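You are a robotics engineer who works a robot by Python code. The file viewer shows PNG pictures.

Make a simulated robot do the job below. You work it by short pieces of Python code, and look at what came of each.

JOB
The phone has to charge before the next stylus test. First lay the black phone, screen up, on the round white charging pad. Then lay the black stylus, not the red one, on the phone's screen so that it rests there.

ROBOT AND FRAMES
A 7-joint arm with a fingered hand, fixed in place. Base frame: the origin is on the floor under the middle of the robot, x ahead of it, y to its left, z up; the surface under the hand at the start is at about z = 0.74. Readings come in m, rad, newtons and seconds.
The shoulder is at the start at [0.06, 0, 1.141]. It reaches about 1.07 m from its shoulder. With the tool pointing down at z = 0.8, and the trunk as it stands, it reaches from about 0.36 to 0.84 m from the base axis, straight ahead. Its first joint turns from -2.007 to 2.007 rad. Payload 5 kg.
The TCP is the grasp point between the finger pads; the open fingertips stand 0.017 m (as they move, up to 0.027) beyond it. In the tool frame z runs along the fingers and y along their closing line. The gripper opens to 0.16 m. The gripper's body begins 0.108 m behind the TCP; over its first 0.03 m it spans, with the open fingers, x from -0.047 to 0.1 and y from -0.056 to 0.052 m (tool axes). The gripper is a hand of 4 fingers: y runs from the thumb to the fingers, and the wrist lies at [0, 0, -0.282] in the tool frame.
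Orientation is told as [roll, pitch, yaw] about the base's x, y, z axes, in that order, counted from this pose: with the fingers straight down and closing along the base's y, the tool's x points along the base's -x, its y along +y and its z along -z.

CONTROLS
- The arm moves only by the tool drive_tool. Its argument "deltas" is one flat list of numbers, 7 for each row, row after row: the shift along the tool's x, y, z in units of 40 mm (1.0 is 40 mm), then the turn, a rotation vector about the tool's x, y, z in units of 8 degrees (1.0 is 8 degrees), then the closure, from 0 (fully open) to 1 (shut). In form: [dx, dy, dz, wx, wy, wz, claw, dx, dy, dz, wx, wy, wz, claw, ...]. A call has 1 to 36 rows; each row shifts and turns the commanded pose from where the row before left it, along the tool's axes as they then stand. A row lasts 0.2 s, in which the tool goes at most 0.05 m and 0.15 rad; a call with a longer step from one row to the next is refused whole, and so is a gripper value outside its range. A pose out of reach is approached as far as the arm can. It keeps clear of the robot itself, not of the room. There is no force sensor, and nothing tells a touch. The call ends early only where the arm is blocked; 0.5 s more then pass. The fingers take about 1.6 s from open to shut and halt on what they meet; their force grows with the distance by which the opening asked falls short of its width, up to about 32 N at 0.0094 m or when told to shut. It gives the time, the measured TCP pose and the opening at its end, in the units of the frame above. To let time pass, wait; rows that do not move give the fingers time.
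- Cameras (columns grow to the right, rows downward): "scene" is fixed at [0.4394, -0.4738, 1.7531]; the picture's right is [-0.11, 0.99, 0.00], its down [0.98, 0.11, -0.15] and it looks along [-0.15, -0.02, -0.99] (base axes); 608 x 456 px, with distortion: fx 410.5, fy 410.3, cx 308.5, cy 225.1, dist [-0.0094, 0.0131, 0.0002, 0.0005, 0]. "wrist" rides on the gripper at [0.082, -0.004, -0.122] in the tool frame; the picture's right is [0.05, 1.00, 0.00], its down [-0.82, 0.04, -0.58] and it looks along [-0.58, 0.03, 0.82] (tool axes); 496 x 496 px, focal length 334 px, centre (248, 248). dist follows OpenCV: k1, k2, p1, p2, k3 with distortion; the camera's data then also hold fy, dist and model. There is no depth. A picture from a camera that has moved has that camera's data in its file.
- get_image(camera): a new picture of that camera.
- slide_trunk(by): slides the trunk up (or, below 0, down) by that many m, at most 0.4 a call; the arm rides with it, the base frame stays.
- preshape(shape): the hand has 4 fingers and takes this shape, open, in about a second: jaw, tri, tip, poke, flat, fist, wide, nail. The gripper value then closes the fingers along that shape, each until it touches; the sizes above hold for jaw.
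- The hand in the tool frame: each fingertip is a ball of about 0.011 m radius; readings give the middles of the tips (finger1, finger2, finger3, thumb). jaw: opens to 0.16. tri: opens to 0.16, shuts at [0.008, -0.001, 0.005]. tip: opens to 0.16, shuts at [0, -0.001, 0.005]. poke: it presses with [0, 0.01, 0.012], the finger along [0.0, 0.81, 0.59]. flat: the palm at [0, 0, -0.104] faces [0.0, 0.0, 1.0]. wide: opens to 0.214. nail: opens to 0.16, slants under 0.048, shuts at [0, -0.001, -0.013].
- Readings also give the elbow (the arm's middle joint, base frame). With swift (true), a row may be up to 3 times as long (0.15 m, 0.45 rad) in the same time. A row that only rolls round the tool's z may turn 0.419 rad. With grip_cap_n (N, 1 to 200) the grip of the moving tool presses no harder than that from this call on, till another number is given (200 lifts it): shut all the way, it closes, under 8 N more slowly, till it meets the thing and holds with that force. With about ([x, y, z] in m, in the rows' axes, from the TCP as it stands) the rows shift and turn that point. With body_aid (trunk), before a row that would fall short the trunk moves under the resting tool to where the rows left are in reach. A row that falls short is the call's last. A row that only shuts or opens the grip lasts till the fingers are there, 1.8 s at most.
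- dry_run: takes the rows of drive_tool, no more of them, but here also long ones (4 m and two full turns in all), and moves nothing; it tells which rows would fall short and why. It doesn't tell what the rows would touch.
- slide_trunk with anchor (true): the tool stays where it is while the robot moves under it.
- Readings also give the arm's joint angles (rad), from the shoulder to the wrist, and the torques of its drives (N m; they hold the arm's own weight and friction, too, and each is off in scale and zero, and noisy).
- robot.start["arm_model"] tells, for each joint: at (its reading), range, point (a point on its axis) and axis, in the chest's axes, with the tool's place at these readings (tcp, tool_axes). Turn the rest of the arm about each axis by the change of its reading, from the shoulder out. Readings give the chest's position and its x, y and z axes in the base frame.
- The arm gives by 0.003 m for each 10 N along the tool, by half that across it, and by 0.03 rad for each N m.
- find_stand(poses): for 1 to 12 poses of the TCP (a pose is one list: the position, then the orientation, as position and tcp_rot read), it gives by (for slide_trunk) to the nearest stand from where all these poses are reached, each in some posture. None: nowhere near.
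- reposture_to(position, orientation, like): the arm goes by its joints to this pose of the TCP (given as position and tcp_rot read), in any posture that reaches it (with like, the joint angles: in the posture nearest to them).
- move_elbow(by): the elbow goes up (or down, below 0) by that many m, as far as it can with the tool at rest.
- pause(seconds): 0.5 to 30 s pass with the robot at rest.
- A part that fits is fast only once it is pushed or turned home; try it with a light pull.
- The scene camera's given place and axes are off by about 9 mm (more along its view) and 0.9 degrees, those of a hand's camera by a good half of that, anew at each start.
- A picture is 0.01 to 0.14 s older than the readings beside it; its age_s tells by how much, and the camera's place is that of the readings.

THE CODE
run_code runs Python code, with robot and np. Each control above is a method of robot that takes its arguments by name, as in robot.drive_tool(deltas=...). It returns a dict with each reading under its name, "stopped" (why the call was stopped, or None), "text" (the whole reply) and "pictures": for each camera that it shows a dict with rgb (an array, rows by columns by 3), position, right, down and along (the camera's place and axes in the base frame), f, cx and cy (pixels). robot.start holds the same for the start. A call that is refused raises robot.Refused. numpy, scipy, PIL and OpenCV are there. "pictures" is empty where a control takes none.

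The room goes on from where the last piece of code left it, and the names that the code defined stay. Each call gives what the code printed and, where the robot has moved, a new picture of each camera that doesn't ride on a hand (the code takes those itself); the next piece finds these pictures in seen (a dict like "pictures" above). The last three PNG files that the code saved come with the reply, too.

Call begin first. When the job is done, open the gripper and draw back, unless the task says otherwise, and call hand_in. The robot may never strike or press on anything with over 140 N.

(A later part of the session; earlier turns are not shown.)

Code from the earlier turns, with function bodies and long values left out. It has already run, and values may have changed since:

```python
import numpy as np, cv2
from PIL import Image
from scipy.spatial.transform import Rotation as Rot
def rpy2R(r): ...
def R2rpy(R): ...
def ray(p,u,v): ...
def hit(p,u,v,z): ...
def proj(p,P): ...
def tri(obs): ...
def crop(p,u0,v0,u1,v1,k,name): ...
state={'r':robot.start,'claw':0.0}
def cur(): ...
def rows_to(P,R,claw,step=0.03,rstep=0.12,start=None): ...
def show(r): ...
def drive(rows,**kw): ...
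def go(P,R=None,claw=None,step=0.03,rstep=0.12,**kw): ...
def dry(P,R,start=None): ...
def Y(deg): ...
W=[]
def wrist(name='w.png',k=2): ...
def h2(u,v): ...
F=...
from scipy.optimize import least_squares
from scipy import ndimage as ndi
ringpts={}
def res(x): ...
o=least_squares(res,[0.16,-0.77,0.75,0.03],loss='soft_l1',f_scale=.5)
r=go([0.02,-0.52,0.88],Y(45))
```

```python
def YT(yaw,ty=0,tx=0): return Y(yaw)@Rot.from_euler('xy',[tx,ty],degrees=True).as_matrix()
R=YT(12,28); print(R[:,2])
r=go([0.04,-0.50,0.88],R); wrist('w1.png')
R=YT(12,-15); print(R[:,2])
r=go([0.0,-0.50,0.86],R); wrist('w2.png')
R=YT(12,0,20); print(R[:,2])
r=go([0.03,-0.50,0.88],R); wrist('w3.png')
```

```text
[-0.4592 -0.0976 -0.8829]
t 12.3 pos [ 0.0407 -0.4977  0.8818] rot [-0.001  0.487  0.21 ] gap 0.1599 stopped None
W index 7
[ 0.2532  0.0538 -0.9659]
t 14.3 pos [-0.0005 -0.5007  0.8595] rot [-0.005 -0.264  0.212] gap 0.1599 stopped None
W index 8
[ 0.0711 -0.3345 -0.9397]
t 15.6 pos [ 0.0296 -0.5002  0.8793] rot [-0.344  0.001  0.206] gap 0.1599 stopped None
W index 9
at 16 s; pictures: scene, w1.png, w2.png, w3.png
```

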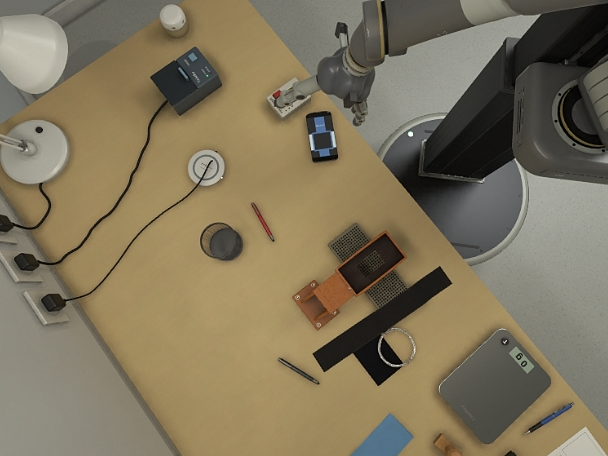

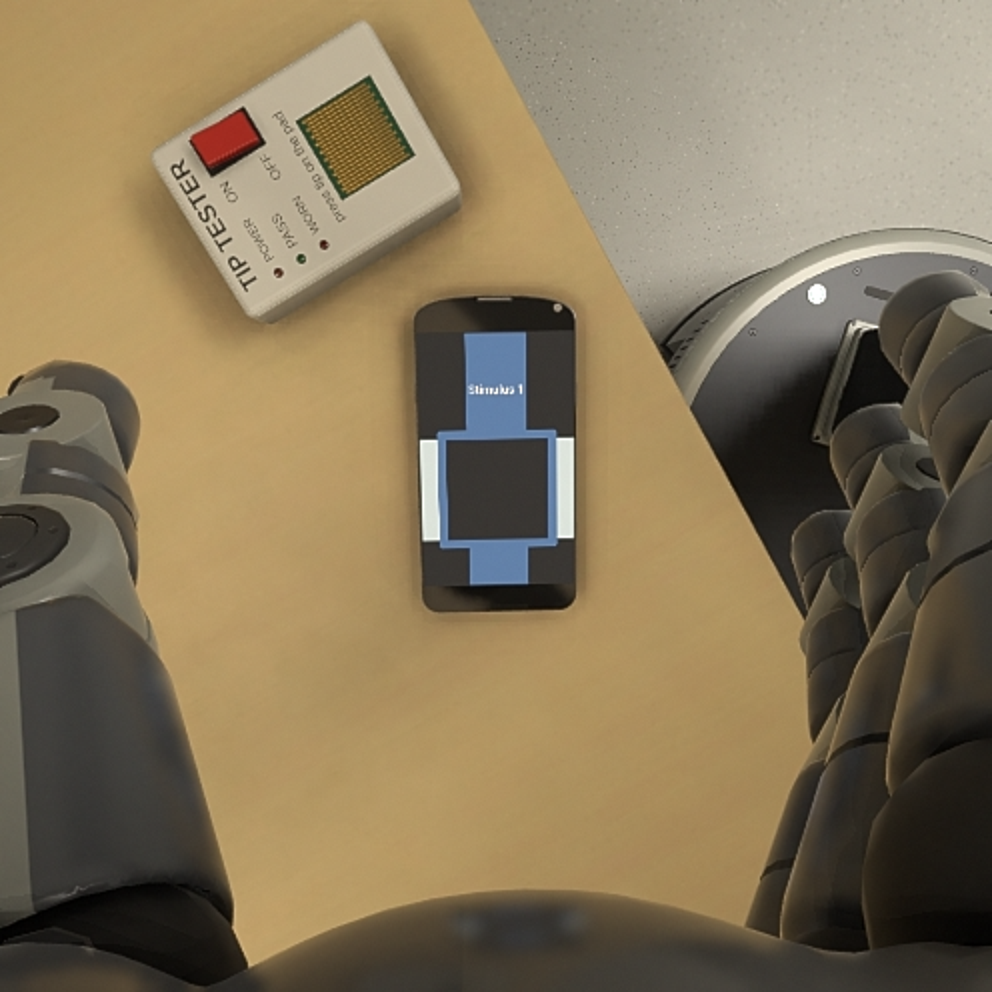

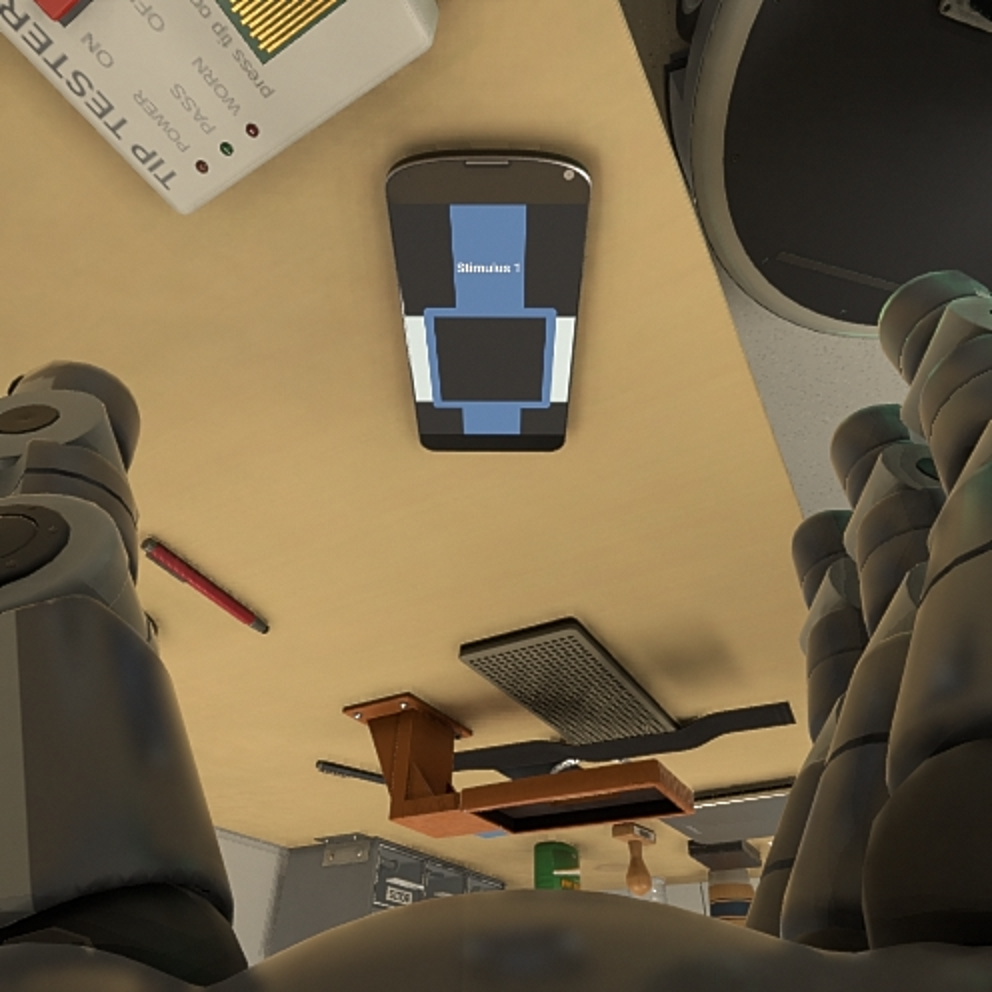

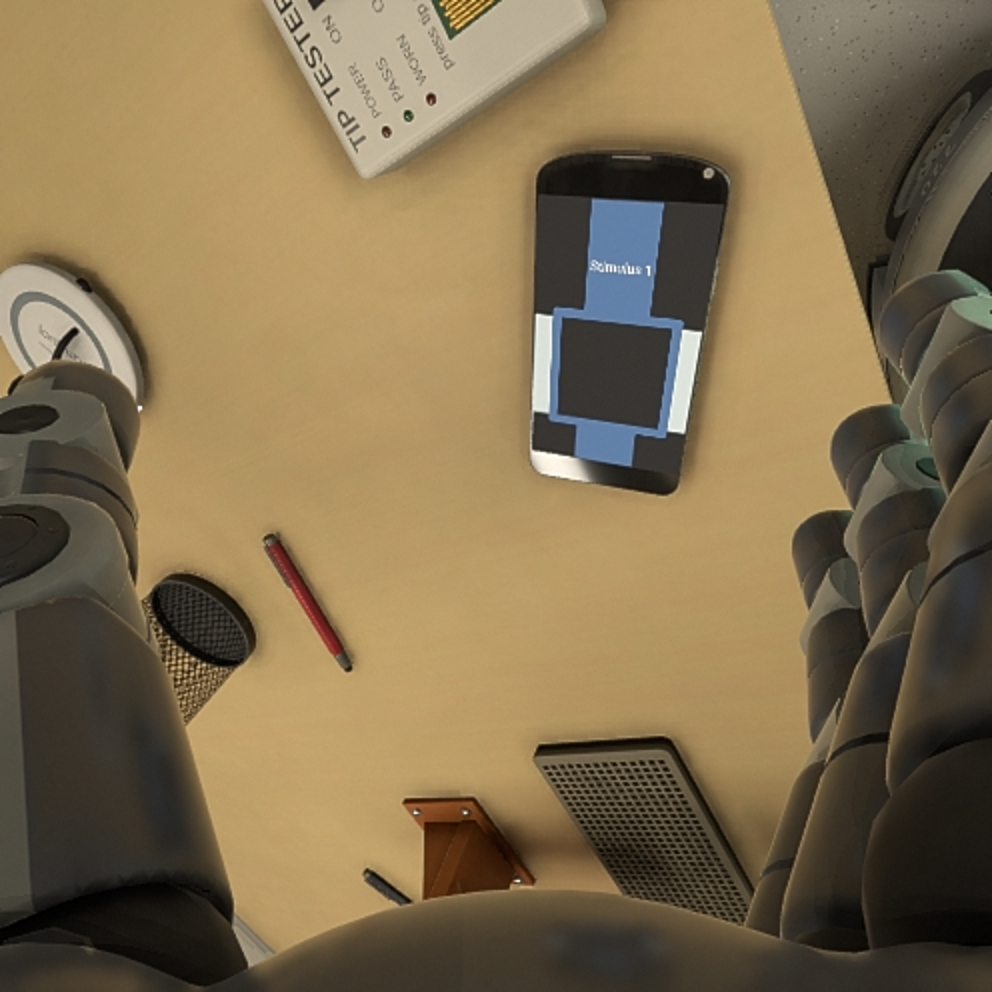

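```python
F={'cordend':{1:(493,310),2:(390,259),3:(424,308),4:(335,6),9:(77,329)},
'led':{0:(191,617),1:(548,386),2:(473,366),3:(428,425),4:(274,130),9:(140,408)},
'rcap':{0:(330,673),1:(689,477),2:(661,483),3:(510,588),4:(258,356),8:(144,542),9:(268,536)},
'rtip':{0:(427,751),1:(763,598),2:(756,632),3:(505,731),4:(174,508),8:(268,631),9:(350,670)},
'pow':{0:(387,377),4:(800,340),5:(613,59),6:(380,79),7:(278,272),8:(202,166),9:(386,131)},
'pass':{0:(402,363),4:(817,350),5:(631,85),6:(413,81),7:(301,258),8:(226,148),9:(408,115)},
'worn':{0:(417,350),4:(834,360),5:(648,111),6:(447,84),7:(324,244),8:(251,130),9:(431,99)},
'cam':{0:(611,336),5:(610,344),6:(623,280),7:(558,307),8:(569,174),9:(708,173)},
'bTL':{0:(538,368),4:(785,454),5:(576,265),6:(527,247),7:(464,333),8:(450,205),9:(591,199)},
'bTR':{0:(588,359),4:(803,488),5:(583,322),6:(581,284),7:(526,332),8:(526,205),9:(664,202)},
'bBL':{0:(571,533),4:(605,537),5:(333,319),6:(396,453),7:(470,585),8:(464,434),9:(575,456)},
'bBR':{0:(612,526),4:(621,567),5:(352,373),6:(447,477),7:(528,584),8:(520,434),9:(632,466)},
}
def corr(p,x):
    # x: translation (cam axes) and rotvec (cam axes)
    Rc=np.array([p['right'],p['down'],p['along']]).T
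    U,_,Vt=np.linalg.svd(Rc);Rc=U@Vt
    q=dict(p);q['position']=p['position']+Rc@x[:3];Rn=Rc@Rot.from_rotvec(x[3:6]).as_matrix()
    q['right'],q['down'],q['along']=Rn.T;return q
def BA(F,sp=0.0005,sr=0.002):
    names=list(F);views=sorted({i for o in F.values() for i in o})
    X0=[tri([(W[i],*h2(*uv)) for i,uv in F[n].items()])[0] for n in names]
    nv=len(views)
    def res(x):
        C={i:corr(corr(W[i],x[:6]),x[6+6*k:12+6*k]) for k,i in enumerate(views)}
        X=x[6+6*nv:].reshape(-1,3);out=[]
        for n,P in zip(names,X):
            for i,uv in F[n].items(): out+=list((proj(C[i],P)-h2(*uv))/0.5)
        out+=list(x[:3]/0.005)+list(x[3:6]/0.008)
        out+=list((x[6:6+6*nv].reshape(-1,6)/np.array([sp]*3+[sr]*3)).ravel())
        return np.array(out)
    o=least_squares(res,np.r_[np.zeros(6+6*nv),np.ravel(X0)],x_scale=0.001)
    cov=np.linalg.inv(o.jac.T@o.jac);sd=np.sqrt(np.diag(cov))
    print('mount',o.x[:6],sd[:6],'rms',np.sqrt(np.mean(o.fun**2)))
    X=o.x[6+6*nv:].reshape(-1,3)
    for n,P,s_ in zip(names,X,sd[6+6*nv:].reshape(-1,3)): print(n,P,s_)
    print(o.x[6:6+6*nv].reshape(-1,6))
    return o.x[:6],dict(zip(names,X))
mount,L=BA(F)
```

```text
mount [ 0.001   0.0073 -0.0009  0.0007  0.003  -0.0008] [0.0007 0.0011 0.0011 0.0029 0.0024 0.0022] rms 0.6545015997063919
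cordend [ 0.1505 -0.755   0.7535] [0.0007 0.0006 0.0016]
led [ 0.1914 -0.7255  0.747 ] [0.0008 0.0006 0.0015]
rcap [ 0.244  -0.6409  0.7451] [0.0008 0.0007 0.0015]
rtip [ 0.3334 -0.573   0.7452] [0.0011 0.0009 0.0016]
pow [ 0.0023 -0.5878  0.7689] [0.0005 0.0005 0.0012]
pass [-0.0048 -0.5809  0.7687] [0.0005 0.0005 0.0012]
worn [-0.0118 -0.5737  0.7689] [0.0005 0.0005 0.0012]
cam [-0.0156 -0.4817  0.749 ] [0.0005 0.0005 0.0013]
bTL [ 0.0041 -0.5159  0.7491] [0.0005 0.0005 0.0012]
bTR [-0.0027 -0.4916  0.7495] [0.0005 0.0005 0.0012]
bBL [ 0.1059 -0.4874  0.7494] [0.0006 0.0006 0.0013]
bBR [ 0.0996 -0.4628  0.7489] [0.0006 0.0006 0.0013]
[[-0.0002  0.      0.0001 -0.0003 -0.0007 -0.0005]
 [-0.0001 -0.0003 -0.0002  0.0013 -0.0005  0.0008]
 [-0.0002  0.0001 -0.     -0.0006 -0.0014  0.0007]
 [ 0.0001  0.0002  0.     -0.0003  0.0009 -0.0004]
 [-0.0003 -0.0004  0.0006  0.0016 -0.     -0.0025]
 [ 0.0003 -0.0003 -0.0002  0.0019  0.0011  0.0013]
 [ 0.0004 -0.0002  0.0003  0.0005  0.      0.0024]
 [ 0.0001  0.0005  0.0001 -0.0021  0.0006 -0.0004]
 [-0.0002  0.0006  0.0006 -0.0014  0.0002 -0.0002]
 [ 0.0001 -0.0001 -0.0014 -0.0004  0.     -0.0012]]
at 16 s; pictures: none, as the robot has not moved
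```

```python
def C(i): return corr(W[i],mount)
def ortho(p,c,z,yaw,half=0.08,res=0.0002,name=None,grid=0.01):
    n=int(2*half/res);a=(np.arange(n)-n/2+.5)*res
    ex=np.array([np.cos(np.radians(yaw)),np.sin(np.radians(yaw)),0]);ey=np.array([-ex[1],ex[0],0])
    P=np.array([c[0],c[1],z])+a[:,None,None]*ex+a[None,:,None]*ey   # down = ex, right = ey
    q=P-p['position'];zz=q@p['along']
    u=p['cx']+p['f']*(q@p['right'])/zz;v=p['cy']+p.get('fy',p['f'])*(q@p['down'])/zz
    im=cv2.remap(p['rgb'],u.astype('f4'),v.astype('f4'),cv2.INTER_CUBIC)
    if grid:
        ov=im.copy()
        for k in range(-int(half/grid),int(half/grid)+1):
            t=int(n/2+k*grid/res);col=(255,0,0) if k==0 else (0,255,255)
            cv2.line(ov,(t,0),(t,n),col,1);cv2.line(ov,(0,t),(n,t),col,1)
        im=cv2.addWeighted(im,.65,ov,.35,0)
    if name: Image.fromarray(im).save(name)
    return im
pc=np.array([0.049,-0.4902])
Image.fromarray(np.hstack([ortho(C(7),pc,0.749,15.7),ortho(C(5),pc,0.749,15.7)])).save('a.png')
def res(x):
    out=[]
    for i,pts in ringpts.items():
        c=C(i)
        for u,v in pts: out.append(np.linalg.norm(hit(c,u,v,x[2])[:2]-x[:2])-x[3])
    return np.array(out)*1000
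o=least_squares(res,[0.16,-0.77,0.75,0.03],loss='soft_l1',f_scale=.5);print(o.x,np.std(o.fun)); pad=o.x[:3]
Image.fromarray(np.hstack([ortho(C(2),pad,pad[2],0),ortho(C(9),pad,pad[2],0)])).save('b.png')
r=go([0.052,-0.489,0.84],Y(15.7))
for cl in [0.3,0.4,0.5,0.6]:
    r=drive([[0]*6+[cl]]); print(cl,r['fingertips'])
wrist()
```

```text
[ 0.1723 -0.7688  0.7486  0.0312] 0.4066529652812741
t 16.6 pos [ 0.0519 -0.4891  0.8408] rot [0.001 0.005 0.277] gap 0.1599 stopped None
t 18.2 pos [ 0.0522 -0.4894  0.8406] rot [-0.001  0.003  0.277] gap 0.1108 stopped None
0.3 [[0.0296, 0.0657, 0.0068], [0.0, 0.066, 0.0066], [-0.0298, 0.0652, 0.0072], [-0.0001, -0.0691, 0.0046]]
t 19.7 pos [ 0.0521 -0.4894  0.8406] rot [-0.001  0.003  0.277] gap 0.0943 stopped None
0.4 [[0.0293, 0.0571, 0.0066], [0.0, 0.0563, 0.007], [-0.0298, 0.0567, 0.0072], [-0.0001, -0.0585, 0.0047]]
t 21.0 pos [ 0.0521 -0.4894  0.8406] rot [-0.001  0.003  0.277] gap 0.0783 stopped None
0.5 [[0.0306, 0.0498, 0.0061], [0.0005, 0.0499, 0.0056], [-0.0298, 0.0497, 0.0056], [0.0005, -0.0513, 0.0036]]
t 22.0 pos [ 0.0522 -0.4894  0.8406] rot [-0.001  0.003  0.277] gap 0.0616 stopped None
0.6 [[0.0303, 0.041, 0.0056], [-0.0002, 0.0406, 0.0069], [-0.03, 0.0412, 0.006], [-0.0002, -0.0425, 0.0043]]
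W index 10
at 22 s; pictures: scene, a.png, b.png, w.png
```

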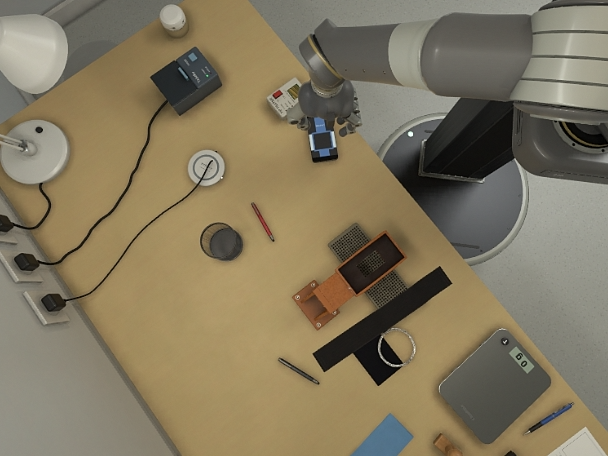

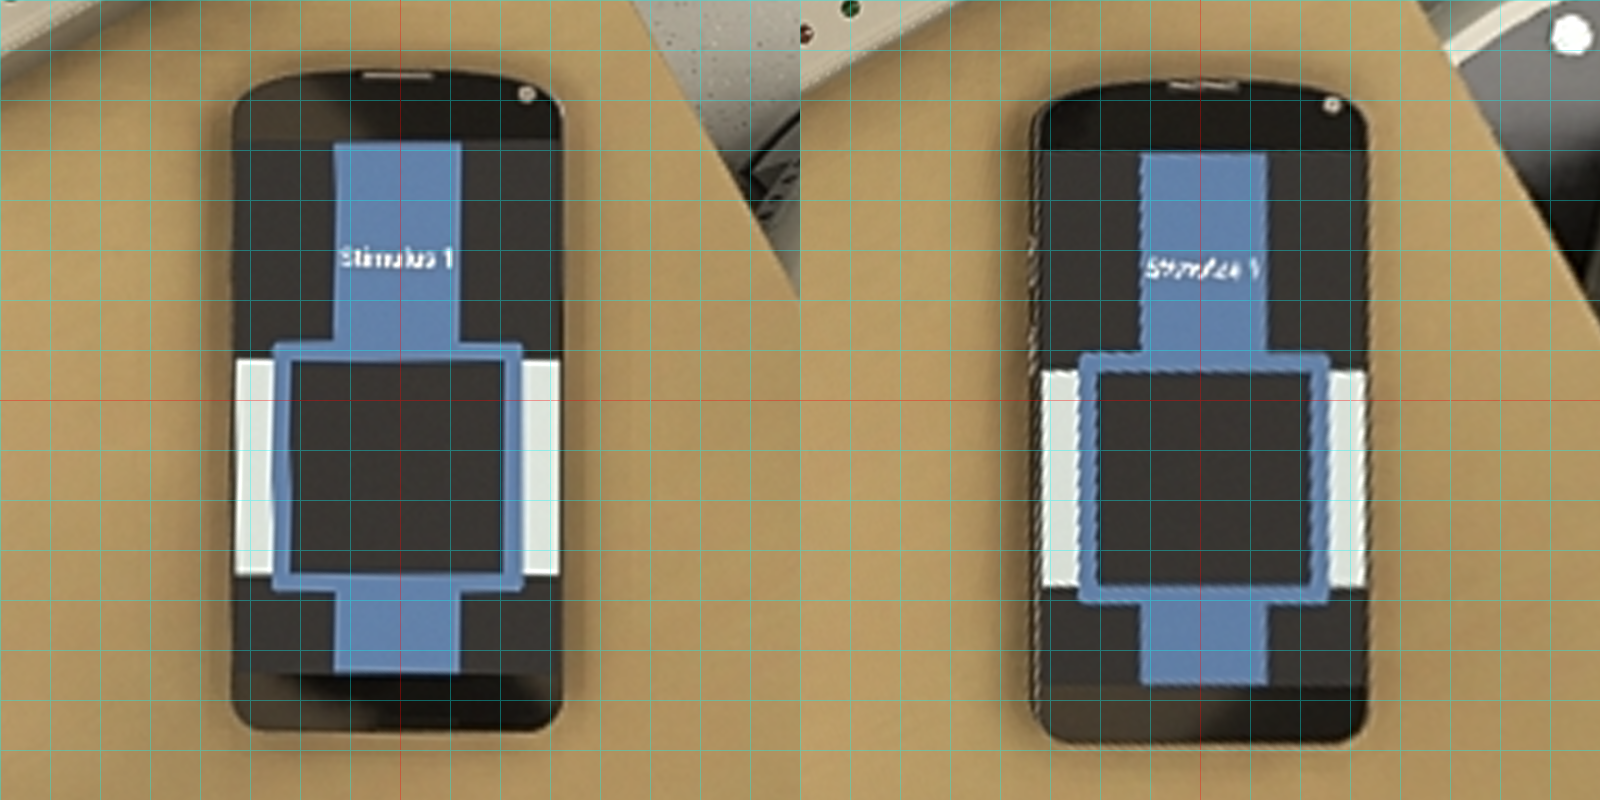

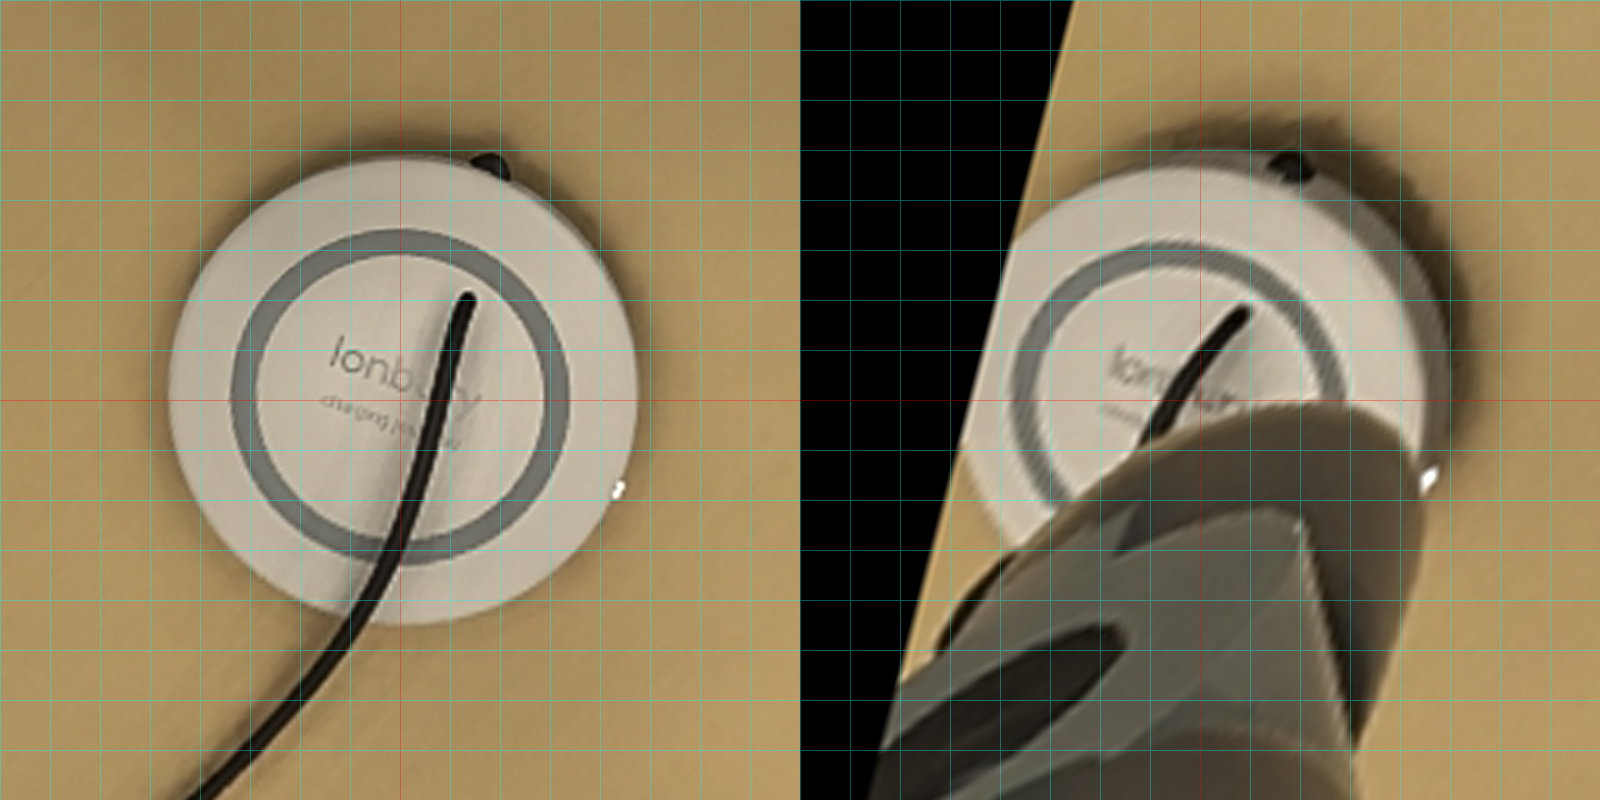

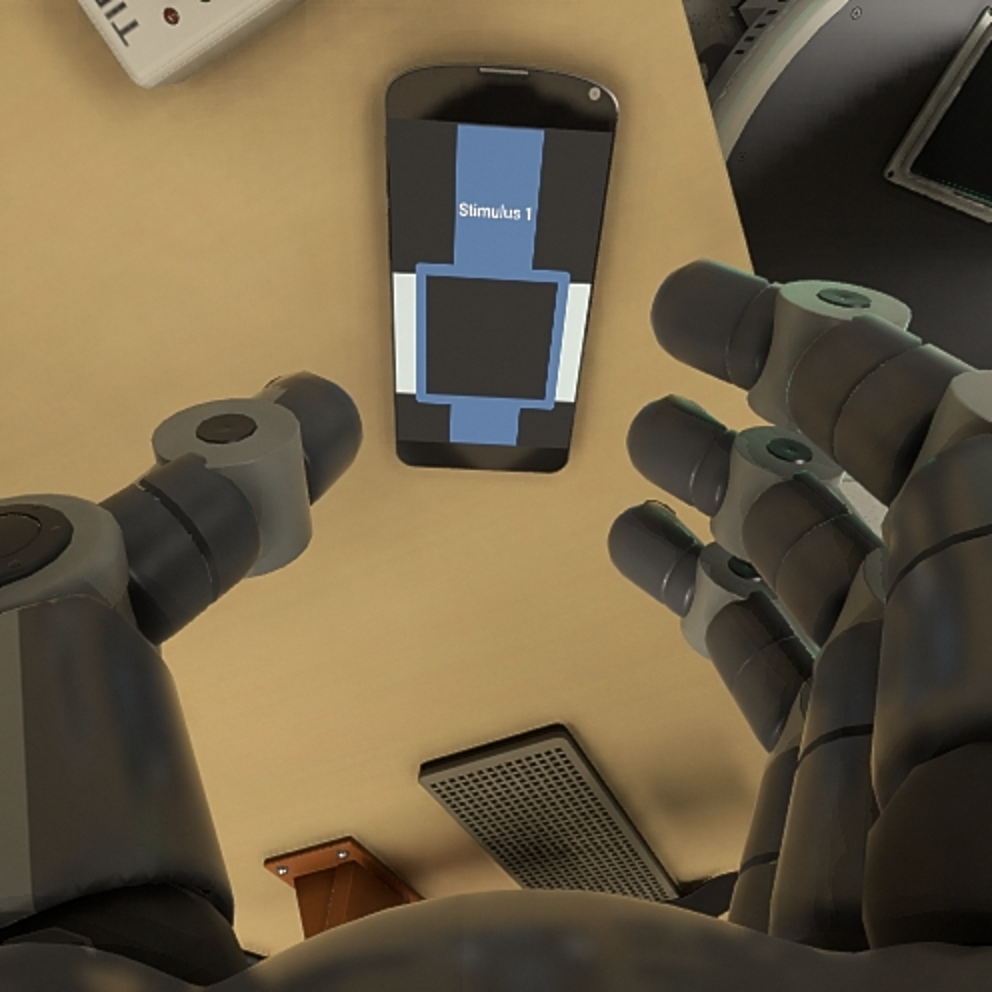

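```python
pc=np.array([0.050,-0.4899]); ex=np.array([np.cos(np.radians(15.7)),np.sin(np.radians(15.7))]); ey=np.array([-ex[1],ex[0]])
g=pc+0.002*ex+0.001*ey
Rg=YT(15.7,0,-1.2)
def tips(r=None):
    r=r or state['r']; return np.array(r['position'])+np.array(r['fingertips'])@rpy2R(r['tcp_rot']).T
drive([[0]*6+[0.44]])
r=go([*g,0.79],Rg,step=0.015)
r=go([*g,0.768],Rg,step=0.008)
print(tips(),r['joint torques'])
p=wrist()
ortho(C(-1),pc,0.749,15.7,name='a.png');
```

```text
t 22.8 pos [ 0.0521 -0.4894  0.8406] rot [-0.001  0.003  0.277] gap 0.0878 stopped None
t 24.1 pos [ 0.0529 -0.488   0.7888] rot [ 0.019 -0.004  0.27 ] gap 0.0878 stopped None
t 25.1 pos [ 0.0514 -0.4889  0.768 ] rot [ 0.018 -0.005  0.278] gap 0.0878 stopped None
[[ 0.0072 -0.4438  0.7627]
 [ 0.0354 -0.4354  0.7627]
 [ 0.0653 -0.4285  0.7636]
 [ 0.0675 -0.544   0.7637]] [-1.45, -28.82, -5.89, -4.26, -0.4, -0.47, 0.22]
W index 11
at 25 s; pictures: scene, w.png, a.png
```

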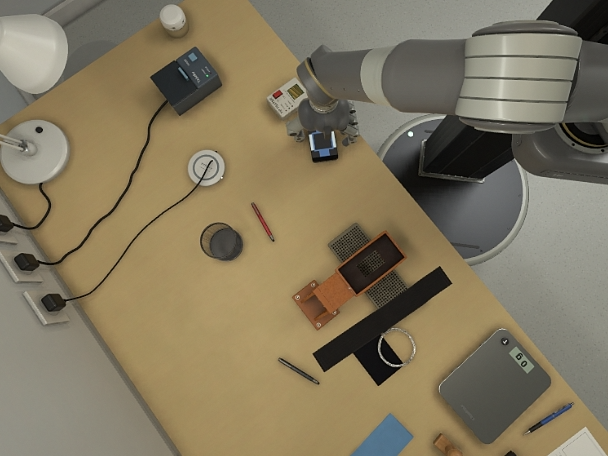

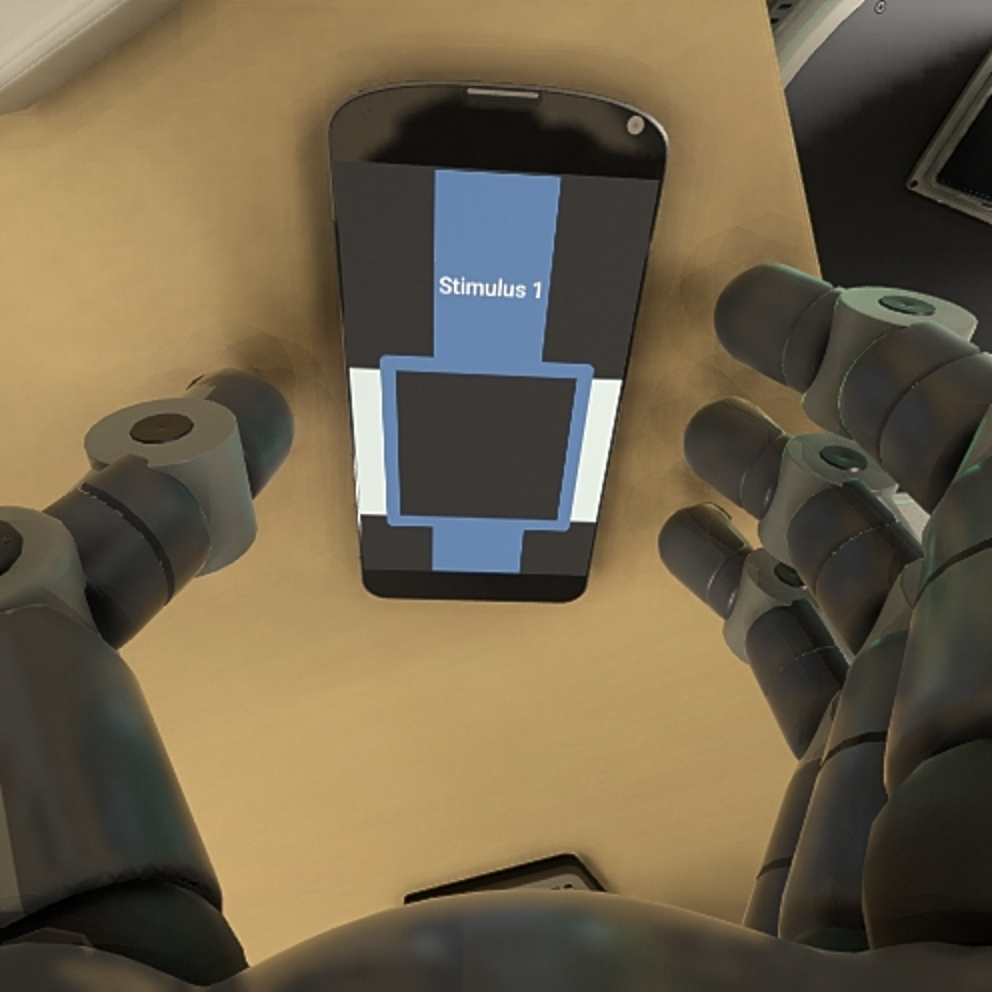

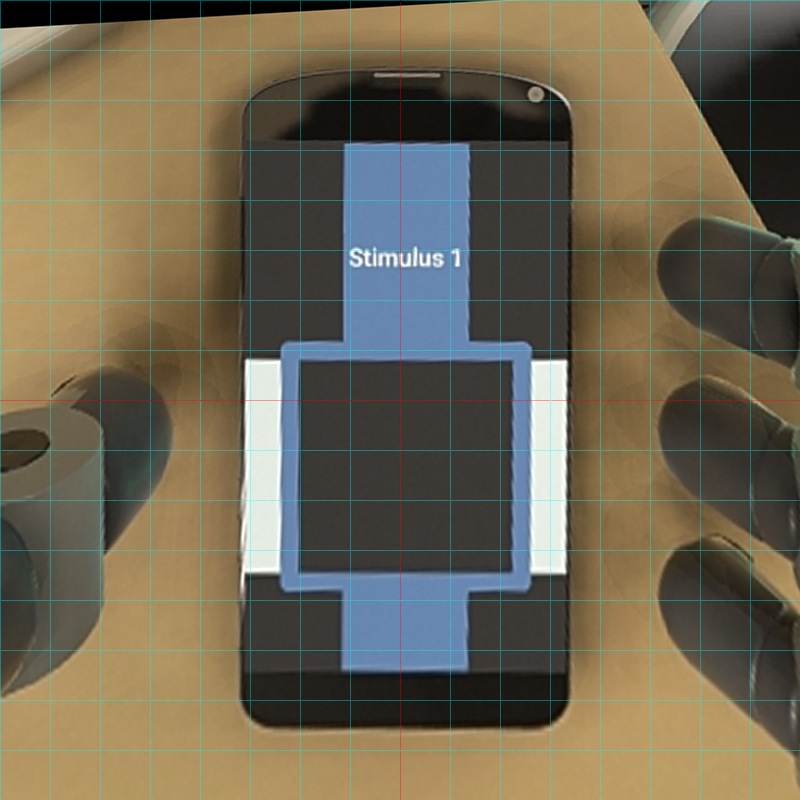

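```python
def rel(d,n=1,claw=None,**kw):
    p,R=cur(); dd=R.T@np.array(d,float)/n/0.04
    return drive([list(dd)+[0,0,0,state['claw'] if claw is None else claw]]*n,**kw)
r=go([*(g+0.0012*ey),0.763],Rg,claw=0.5,step=0.005)
print(tips()[:,2],r['joint torques'])
for i in range(5):
    r=rel([0,0,-0.0015]); print('   ',tips()[:,2],r['joint torques'])
wrist()
```

```text
t 26.0 pos [ 0.0503 -0.4872  0.7636] rot [0.021 0.006 0.278] gap 0.0774 stopped None
[0.7594 0.7595 0.7583 0.7585] [-1.51, -28.07, -5.96, -5.09, -0.39, -0.46, 0.12]
t 26.7 pos [ 0.0505 -0.4871  0.7612] rot [0.021 0.005 0.271] gap 0.0789 stopped None
    [0.757  0.7571 0.7559 0.7561] [-1.57, -28.36, -6.62, -4.8, -0.45, -0.42, 0.26]
t 27.2 pos [ 0.0508 -0.4872  0.7611] rot [0.021 0.005 0.269] gap 0.0789 stopped None
    [0.7569 0.757  0.7558 0.756 ] [-1.16, -28.87, -6.2, -4.9, -0.48, -0.56, 0.28]
t 27.8 pos [ 0.0507 -0.4849  0.7594] rot [0.021 0.005 0.271] gap 0.0789 stopped None
    [0.7552 0.7553 0.7541 0.7543] [-1.67, -28.84, -6.33, -4.31, -0.51, -0.34, 0.25]
t 28.3 pos [ 0.0507 -0.4851  0.7589] rot [0.019 0.005 0.271] gap 0.0788 stopped None
    [0.7546 0.7547 0.7535 0.7539] [-1.1, -28.35, -5.49, -4.42, -0.44, -0.39, 0.3]
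t 28.8 pos [ 0.05   -0.4868  0.7569] rot [0.014 0.005 0.268] gap 0.0794 stopped None
    [0.7523 0.7525 0.7513 0.7522] [-1.48, -26.61, -4.42, -3.46, -0.44, -0.31, 0.18]
W index 12
at 29 s; pictures: scene, w.png
```

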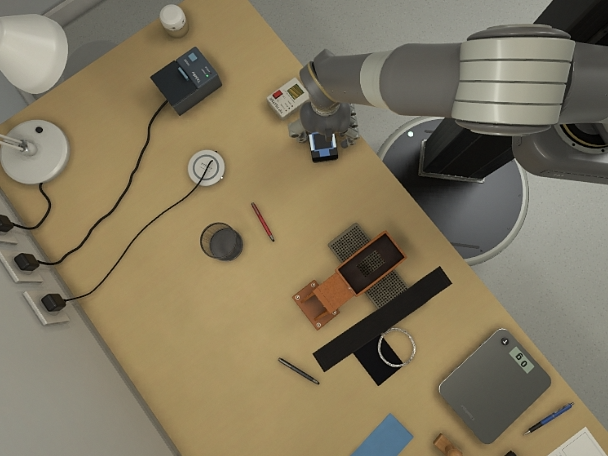

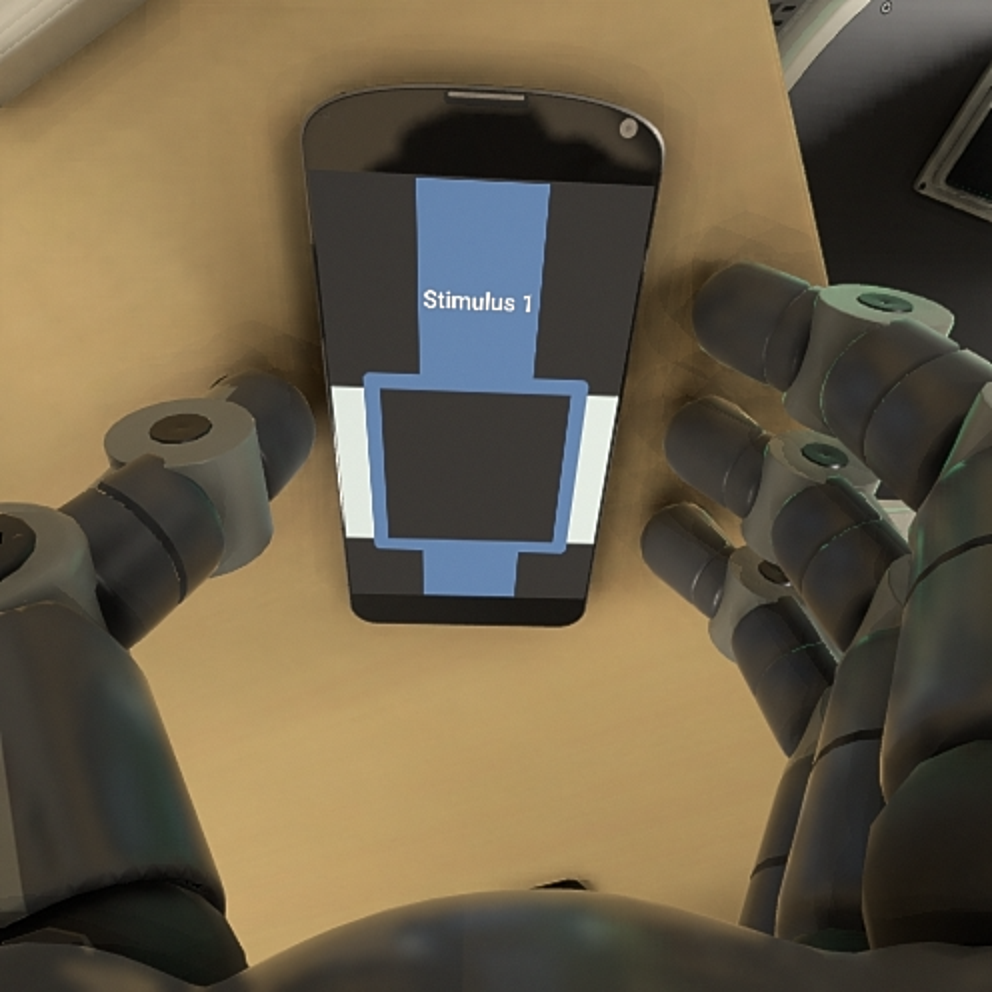

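```python
r=rel([*(-0.0015*ey),-0.001]); print('   ',tips()[:,2],r['joint torques'])
r=drive([[0]*6+[1.0]],grip_cap_n=12); print(r['text']); print(tips())
wrist()
```

```text
t 29.5 pos [ 0.0511 -0.4876  0.757 ] rot [0.008 0.003 0.267] gap 0.0781 stopped None
    [0.7521 0.7523 0.7511 0.7526] [-1.75, -25.2, -4.53, -4.24, -0.51, -0.35, 0.37]
t 30.2 pos [ 0.0511 -0.4891  0.7585] rot [0.009 0.003 0.269] gap 0.069 stopped None
clock: 30.2
position: [0.0511, -0.4891, 0.7585]
tcp_rot: [0.009, 0.003, 0.269]
finger_gap: 0.069
shape: jaw
fingertips: [[0.0295, 0.0432, 0.006], [-0.0005, 0.0438, 0.0056], [-0.0299, 0.0443, 0.0066], [0.0007, -0.0487, 0.0035]]
joint angles: [1.054, 0.92, -0.635, 1.953, 0.768, 0.709, 1.927]
joint torques: [-1.11, -25.08, -4.51, -2.36, -0.89, -0.1, 0.29]
elbow: [0.2013, -0.2963, 1.3505]
joints allow a turn about the tool's z of: [1.571, -6.283]
trunk travel left (down, up): [-0.75, 0.24]
chest position: [-0.0003, 0.001, 1.1404]
chest axes: [[1.0, 0.0, 0.0], [0.0, 1.0, -0.0002], [0.0, 0.0002, 1.0]]
[[ 0.0111 -0.4552  0.753 ]
 [ 0.0399 -0.4467  0.7533]
 [ 0.0681 -0.4384  0.7522]
 [ 0.0633 -0.5362  0.7546]]
W index 13
at 30 s; pictures: scene, w.png
```

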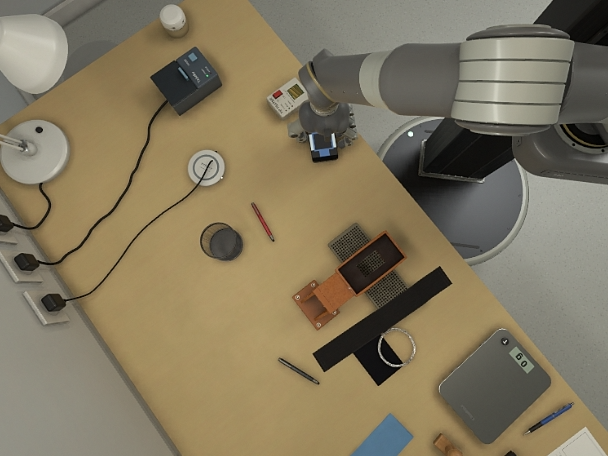

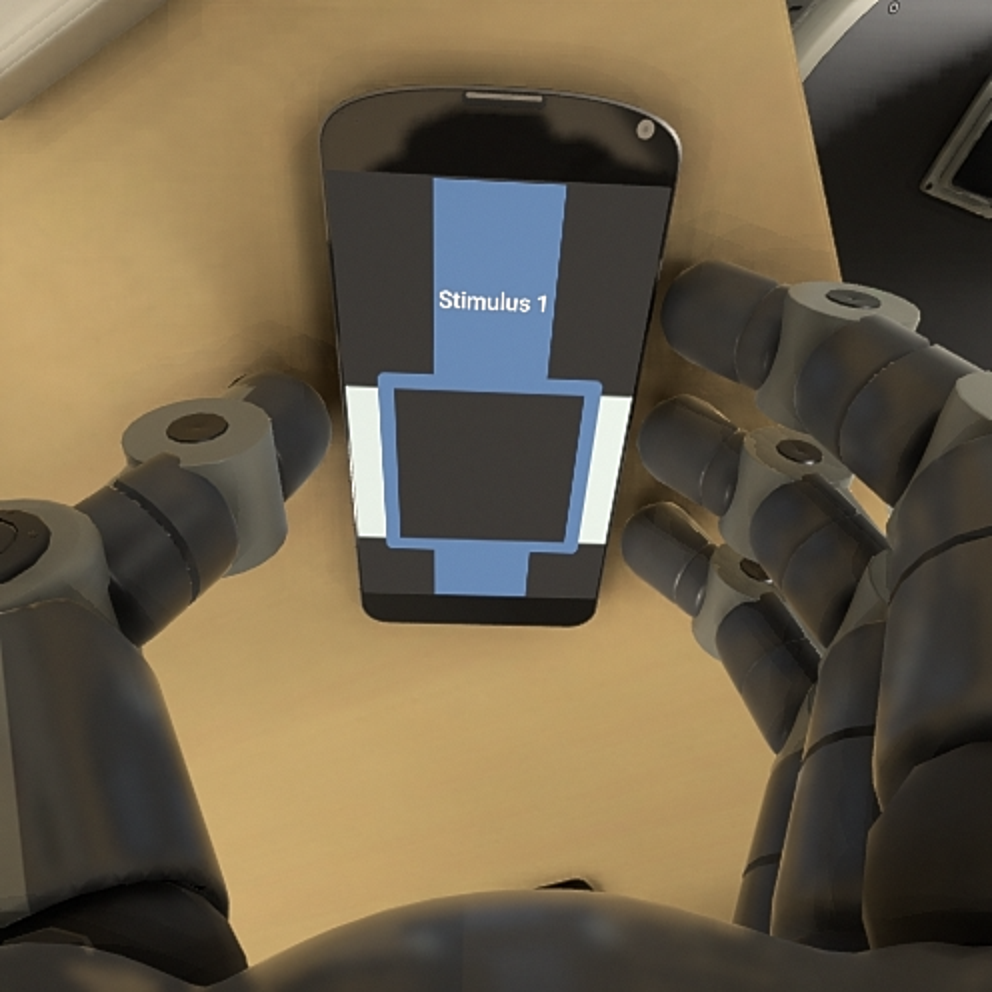

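```python
r=drive([[0]*6+[1.0]]*4); print(r['fingertips'],r['joint torques']); print(tips())
wrist()
```

```text
t 31.4 pos [ 0.051  -0.4888  0.7586] rot [0.011 0.002 0.269] gap 0.0605 stopped None
[[0.0297, 0.0383, 0.0051], [-0.0002, 0.038, 0.0055], [-0.0298, 0.0386, 0.006], [-0.0003, -0.0463, 0.0039]] [-1.87, -25.35, -4.71, -2.38, -0.7, -0.44, 0.16]
[[ 0.0122 -0.4597  0.754 ]
 [ 0.0411 -0.4521  0.7535]
 [ 0.0694 -0.4436  0.753 ]
 [ 0.0636 -0.5333  0.7542]]
W index 14
at 31 s; pictures: scene, w.png
```

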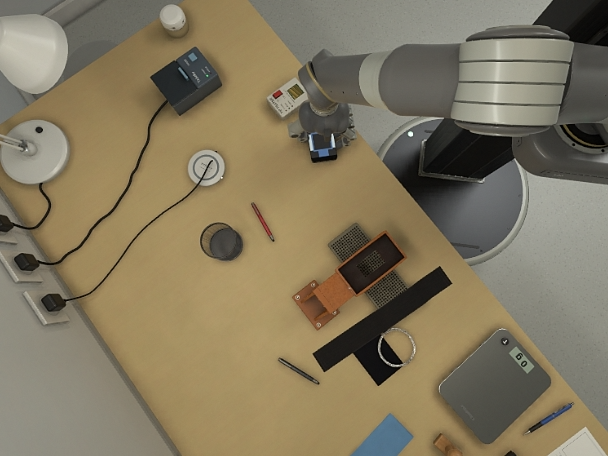

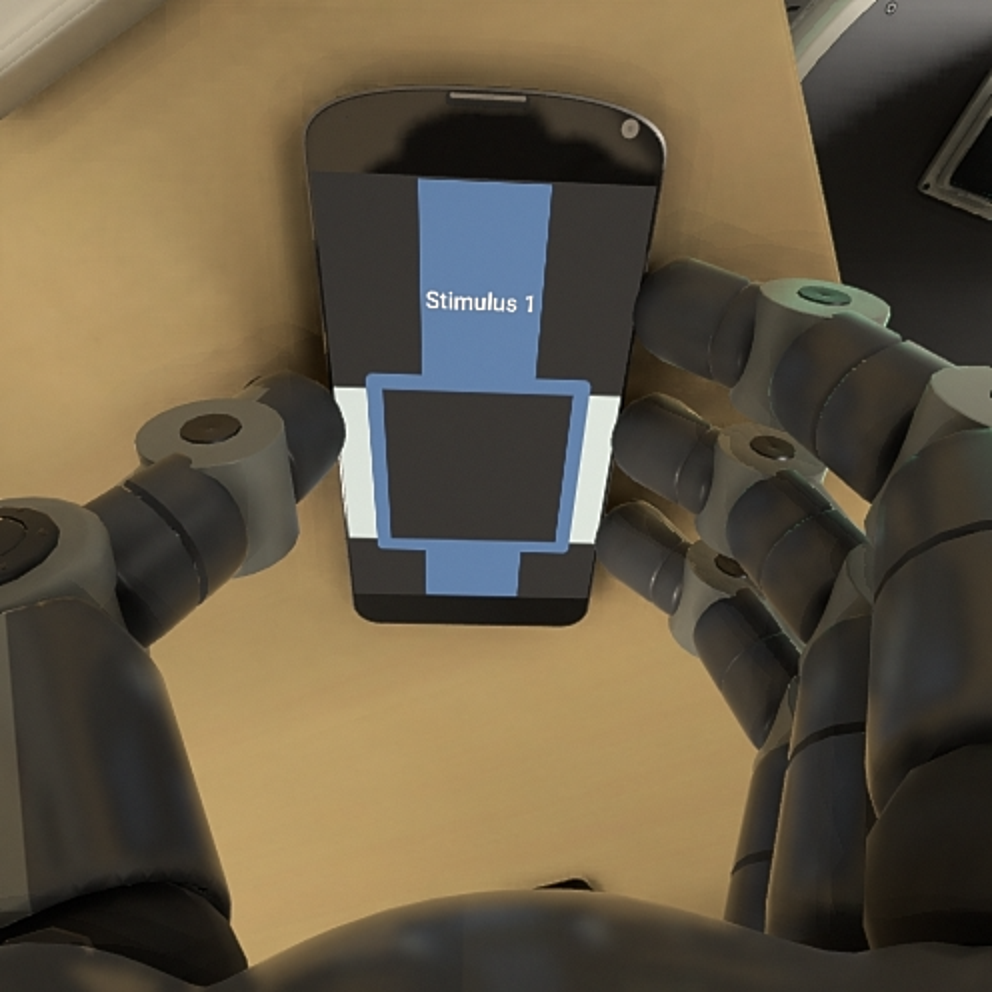

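```python
r=rel([0,0,0.007],n=4); print(r['fingertips'],r['joint torques']); print(tips())
wrist()
```

```text
t 32.7 pos [ 0.0517 -0.488   0.7635] rot [0.021 0.005 0.268] gap 0.0562 stopped None
[[0.0293, 0.0352, 0.0064], [0.0004, 0.0365, 0.0056], [-0.0308, 0.0363, 0.0069], [0.0007, -0.0427, 0.0044]] [-2.3, -27.79, -5.94, -4.13, -0.64, -0.36, 0.38]
[[ 0.0141 -0.4617  0.758 ]
 [ 0.0416 -0.4528  0.7587]
 [ 0.0717 -0.4447  0.7572]
 [ 0.0623 -0.5293  0.7582]]
W index 15
at 33 s; pictures: scene, w.png
```

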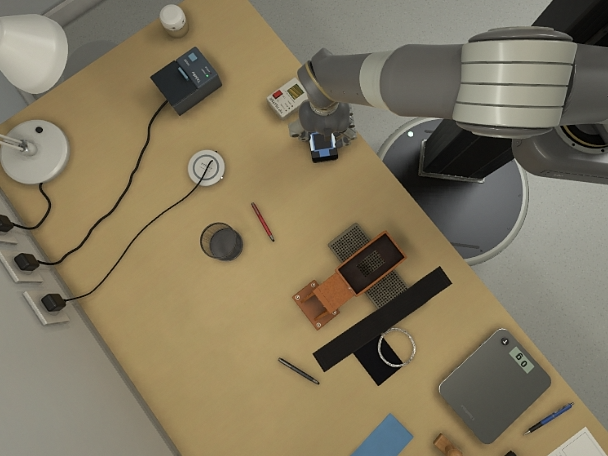

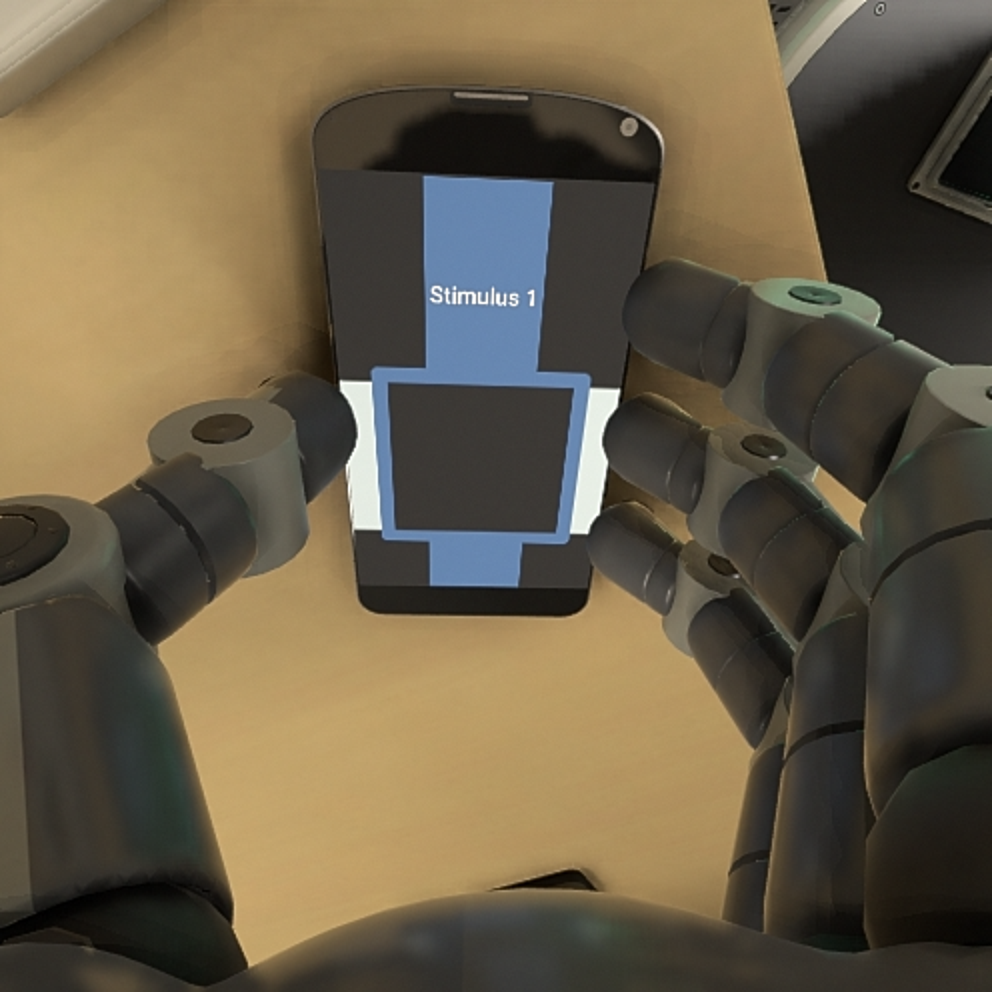

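```python
r=drive([[0]*6+[0.45]]*3)
r=rel([0,0,0.08],n=4)
r=robot.preshape(shape='nail'); state['r']=r; state['claw']=0; print(r['text'])
ims=[]
for cl in [0.5,0.58,0.65,0.72,0.85,0.95]:
    r=drive([[0]*6+[cl]]*3); print(cl,r['fingertips'])
    p=wrist(); ims.append(p['rgb'])
Image.fromarray(np.vstack([np.hstack([i[80:400] for i in ims[:3]]),np.hstack([i[80:400] for i in ims[3:]])])).resize((1984,853),Image.BICUBIC).save('w.png')
```

```text
t 34.2 pos [ 0.051  -0.4881  0.7614] rot [0.021 0.005 0.268] gap 0.0887 stopped None
t 35.4 pos [ 0.0514 -0.4876  0.8415] rot [0.019 0.005 0.268] gap 0.0888 stopped None
clock: 36.3
position: [0.0517, -0.4878, 0.8412]
tcp_rot: [0.021, 0.005, 0.268]
finger_gap: 0.1599
shape: nail
fingertips: [[0.0301, 0.1207, -0.0108], [-0.0002, 0.0899, 0.0063], [-0.0305, 0.1217, -0.0123], [0.0003, -0.0896, 0.0057]]
joint angles: [0.951, 0.773, -0.777, 1.983, 0.564, 0.864, 2.002]
joint torques: [-2.18, -26.42, -6.11, -6.15, -0.5, -0.36, 0.2]
elbow: [0.2037, -0.2543, 1.401]
trunk travel left (down, up): [-0.75, 0.24]
chest position: [-0.0003, 0.0007, 1.1404]
chest axes: [[1.0, 0.0, 0.0], [0.0, 1.0, 0.0002], [0.0, -0.0002, 1.0]]
t 38.7 pos [ 0.0517 -0.4878  0.8412] rot [0.021 0.005 0.268] gap 0.0808 stopped None
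0.5 [[0.0303, 0.1224, -0.0135], [-0.0006, 0.0503, 0.0055], [-0.0302, 0.1249, -0.0146], [0.0, -0.0533, 0.0042]]
W index 16
t 39.8 pos [ 0.0517 -0.4878  0.8412] rot [0.021 0.005 0.268] gap 0.0683 stopped None
0.58 [[0.0304, 0.121, -0.0124], [0.0005, 0.0377, 0.0036], [-0.0303, 0.121, -0.0126], [-0.0006, -0.0442, 0.0014]]
W index 17
t 41.5 pos [ 0.0517 -0.4878  0.8412] rot [0.021 0.005 0.268] gap 0.0561 stopped None
0.65 [[0.03, 0.1252, -0.0154], [0.0002, 0.0379, -0.0046], [-0.0305, 0.1251, -0.0144], [0.0001, -0.041, -0.0082]]
W index 18
t 43.2 pos [ 0.0517 -0.4878  0.8412] rot [0.021 0.005 0.268] gap 0.043 stopped None
0.72 [[0.03, 0.1252, -0.0154], [0.0003, 0.0336, -0.0119], [-0.0295, 0.124, -0.0135], [0.0002, -0.0351, -0.0141]]
W index 19
t 44.8 pos [ 0.0517 -0.4878  0.8412] rot [0.021 0.005 0.268] gap 0.0237 stopped None
0.85 [[0.03, 0.1252, -0.0154], [-0.0002, 0.0217, -0.012], [-0.0295, 0.124, -0.0135], [-0.0002, -0.0246, -0.0147]]
W index 20
t 46.3 pos [ 0.0517 -0.4878  0.8412] rot [0.021 0.005 0.268] gap 0.0068 stopped None
0.95 [[0.0301, 0.1239, -0.0138], [0.0006, 0.0132, -0.0122], [-0.0305, 0.1183, -0.0087], [0.0, -0.0169, -0.0136]]
W index 21
at 46 s; pictures: scene, w.png
```

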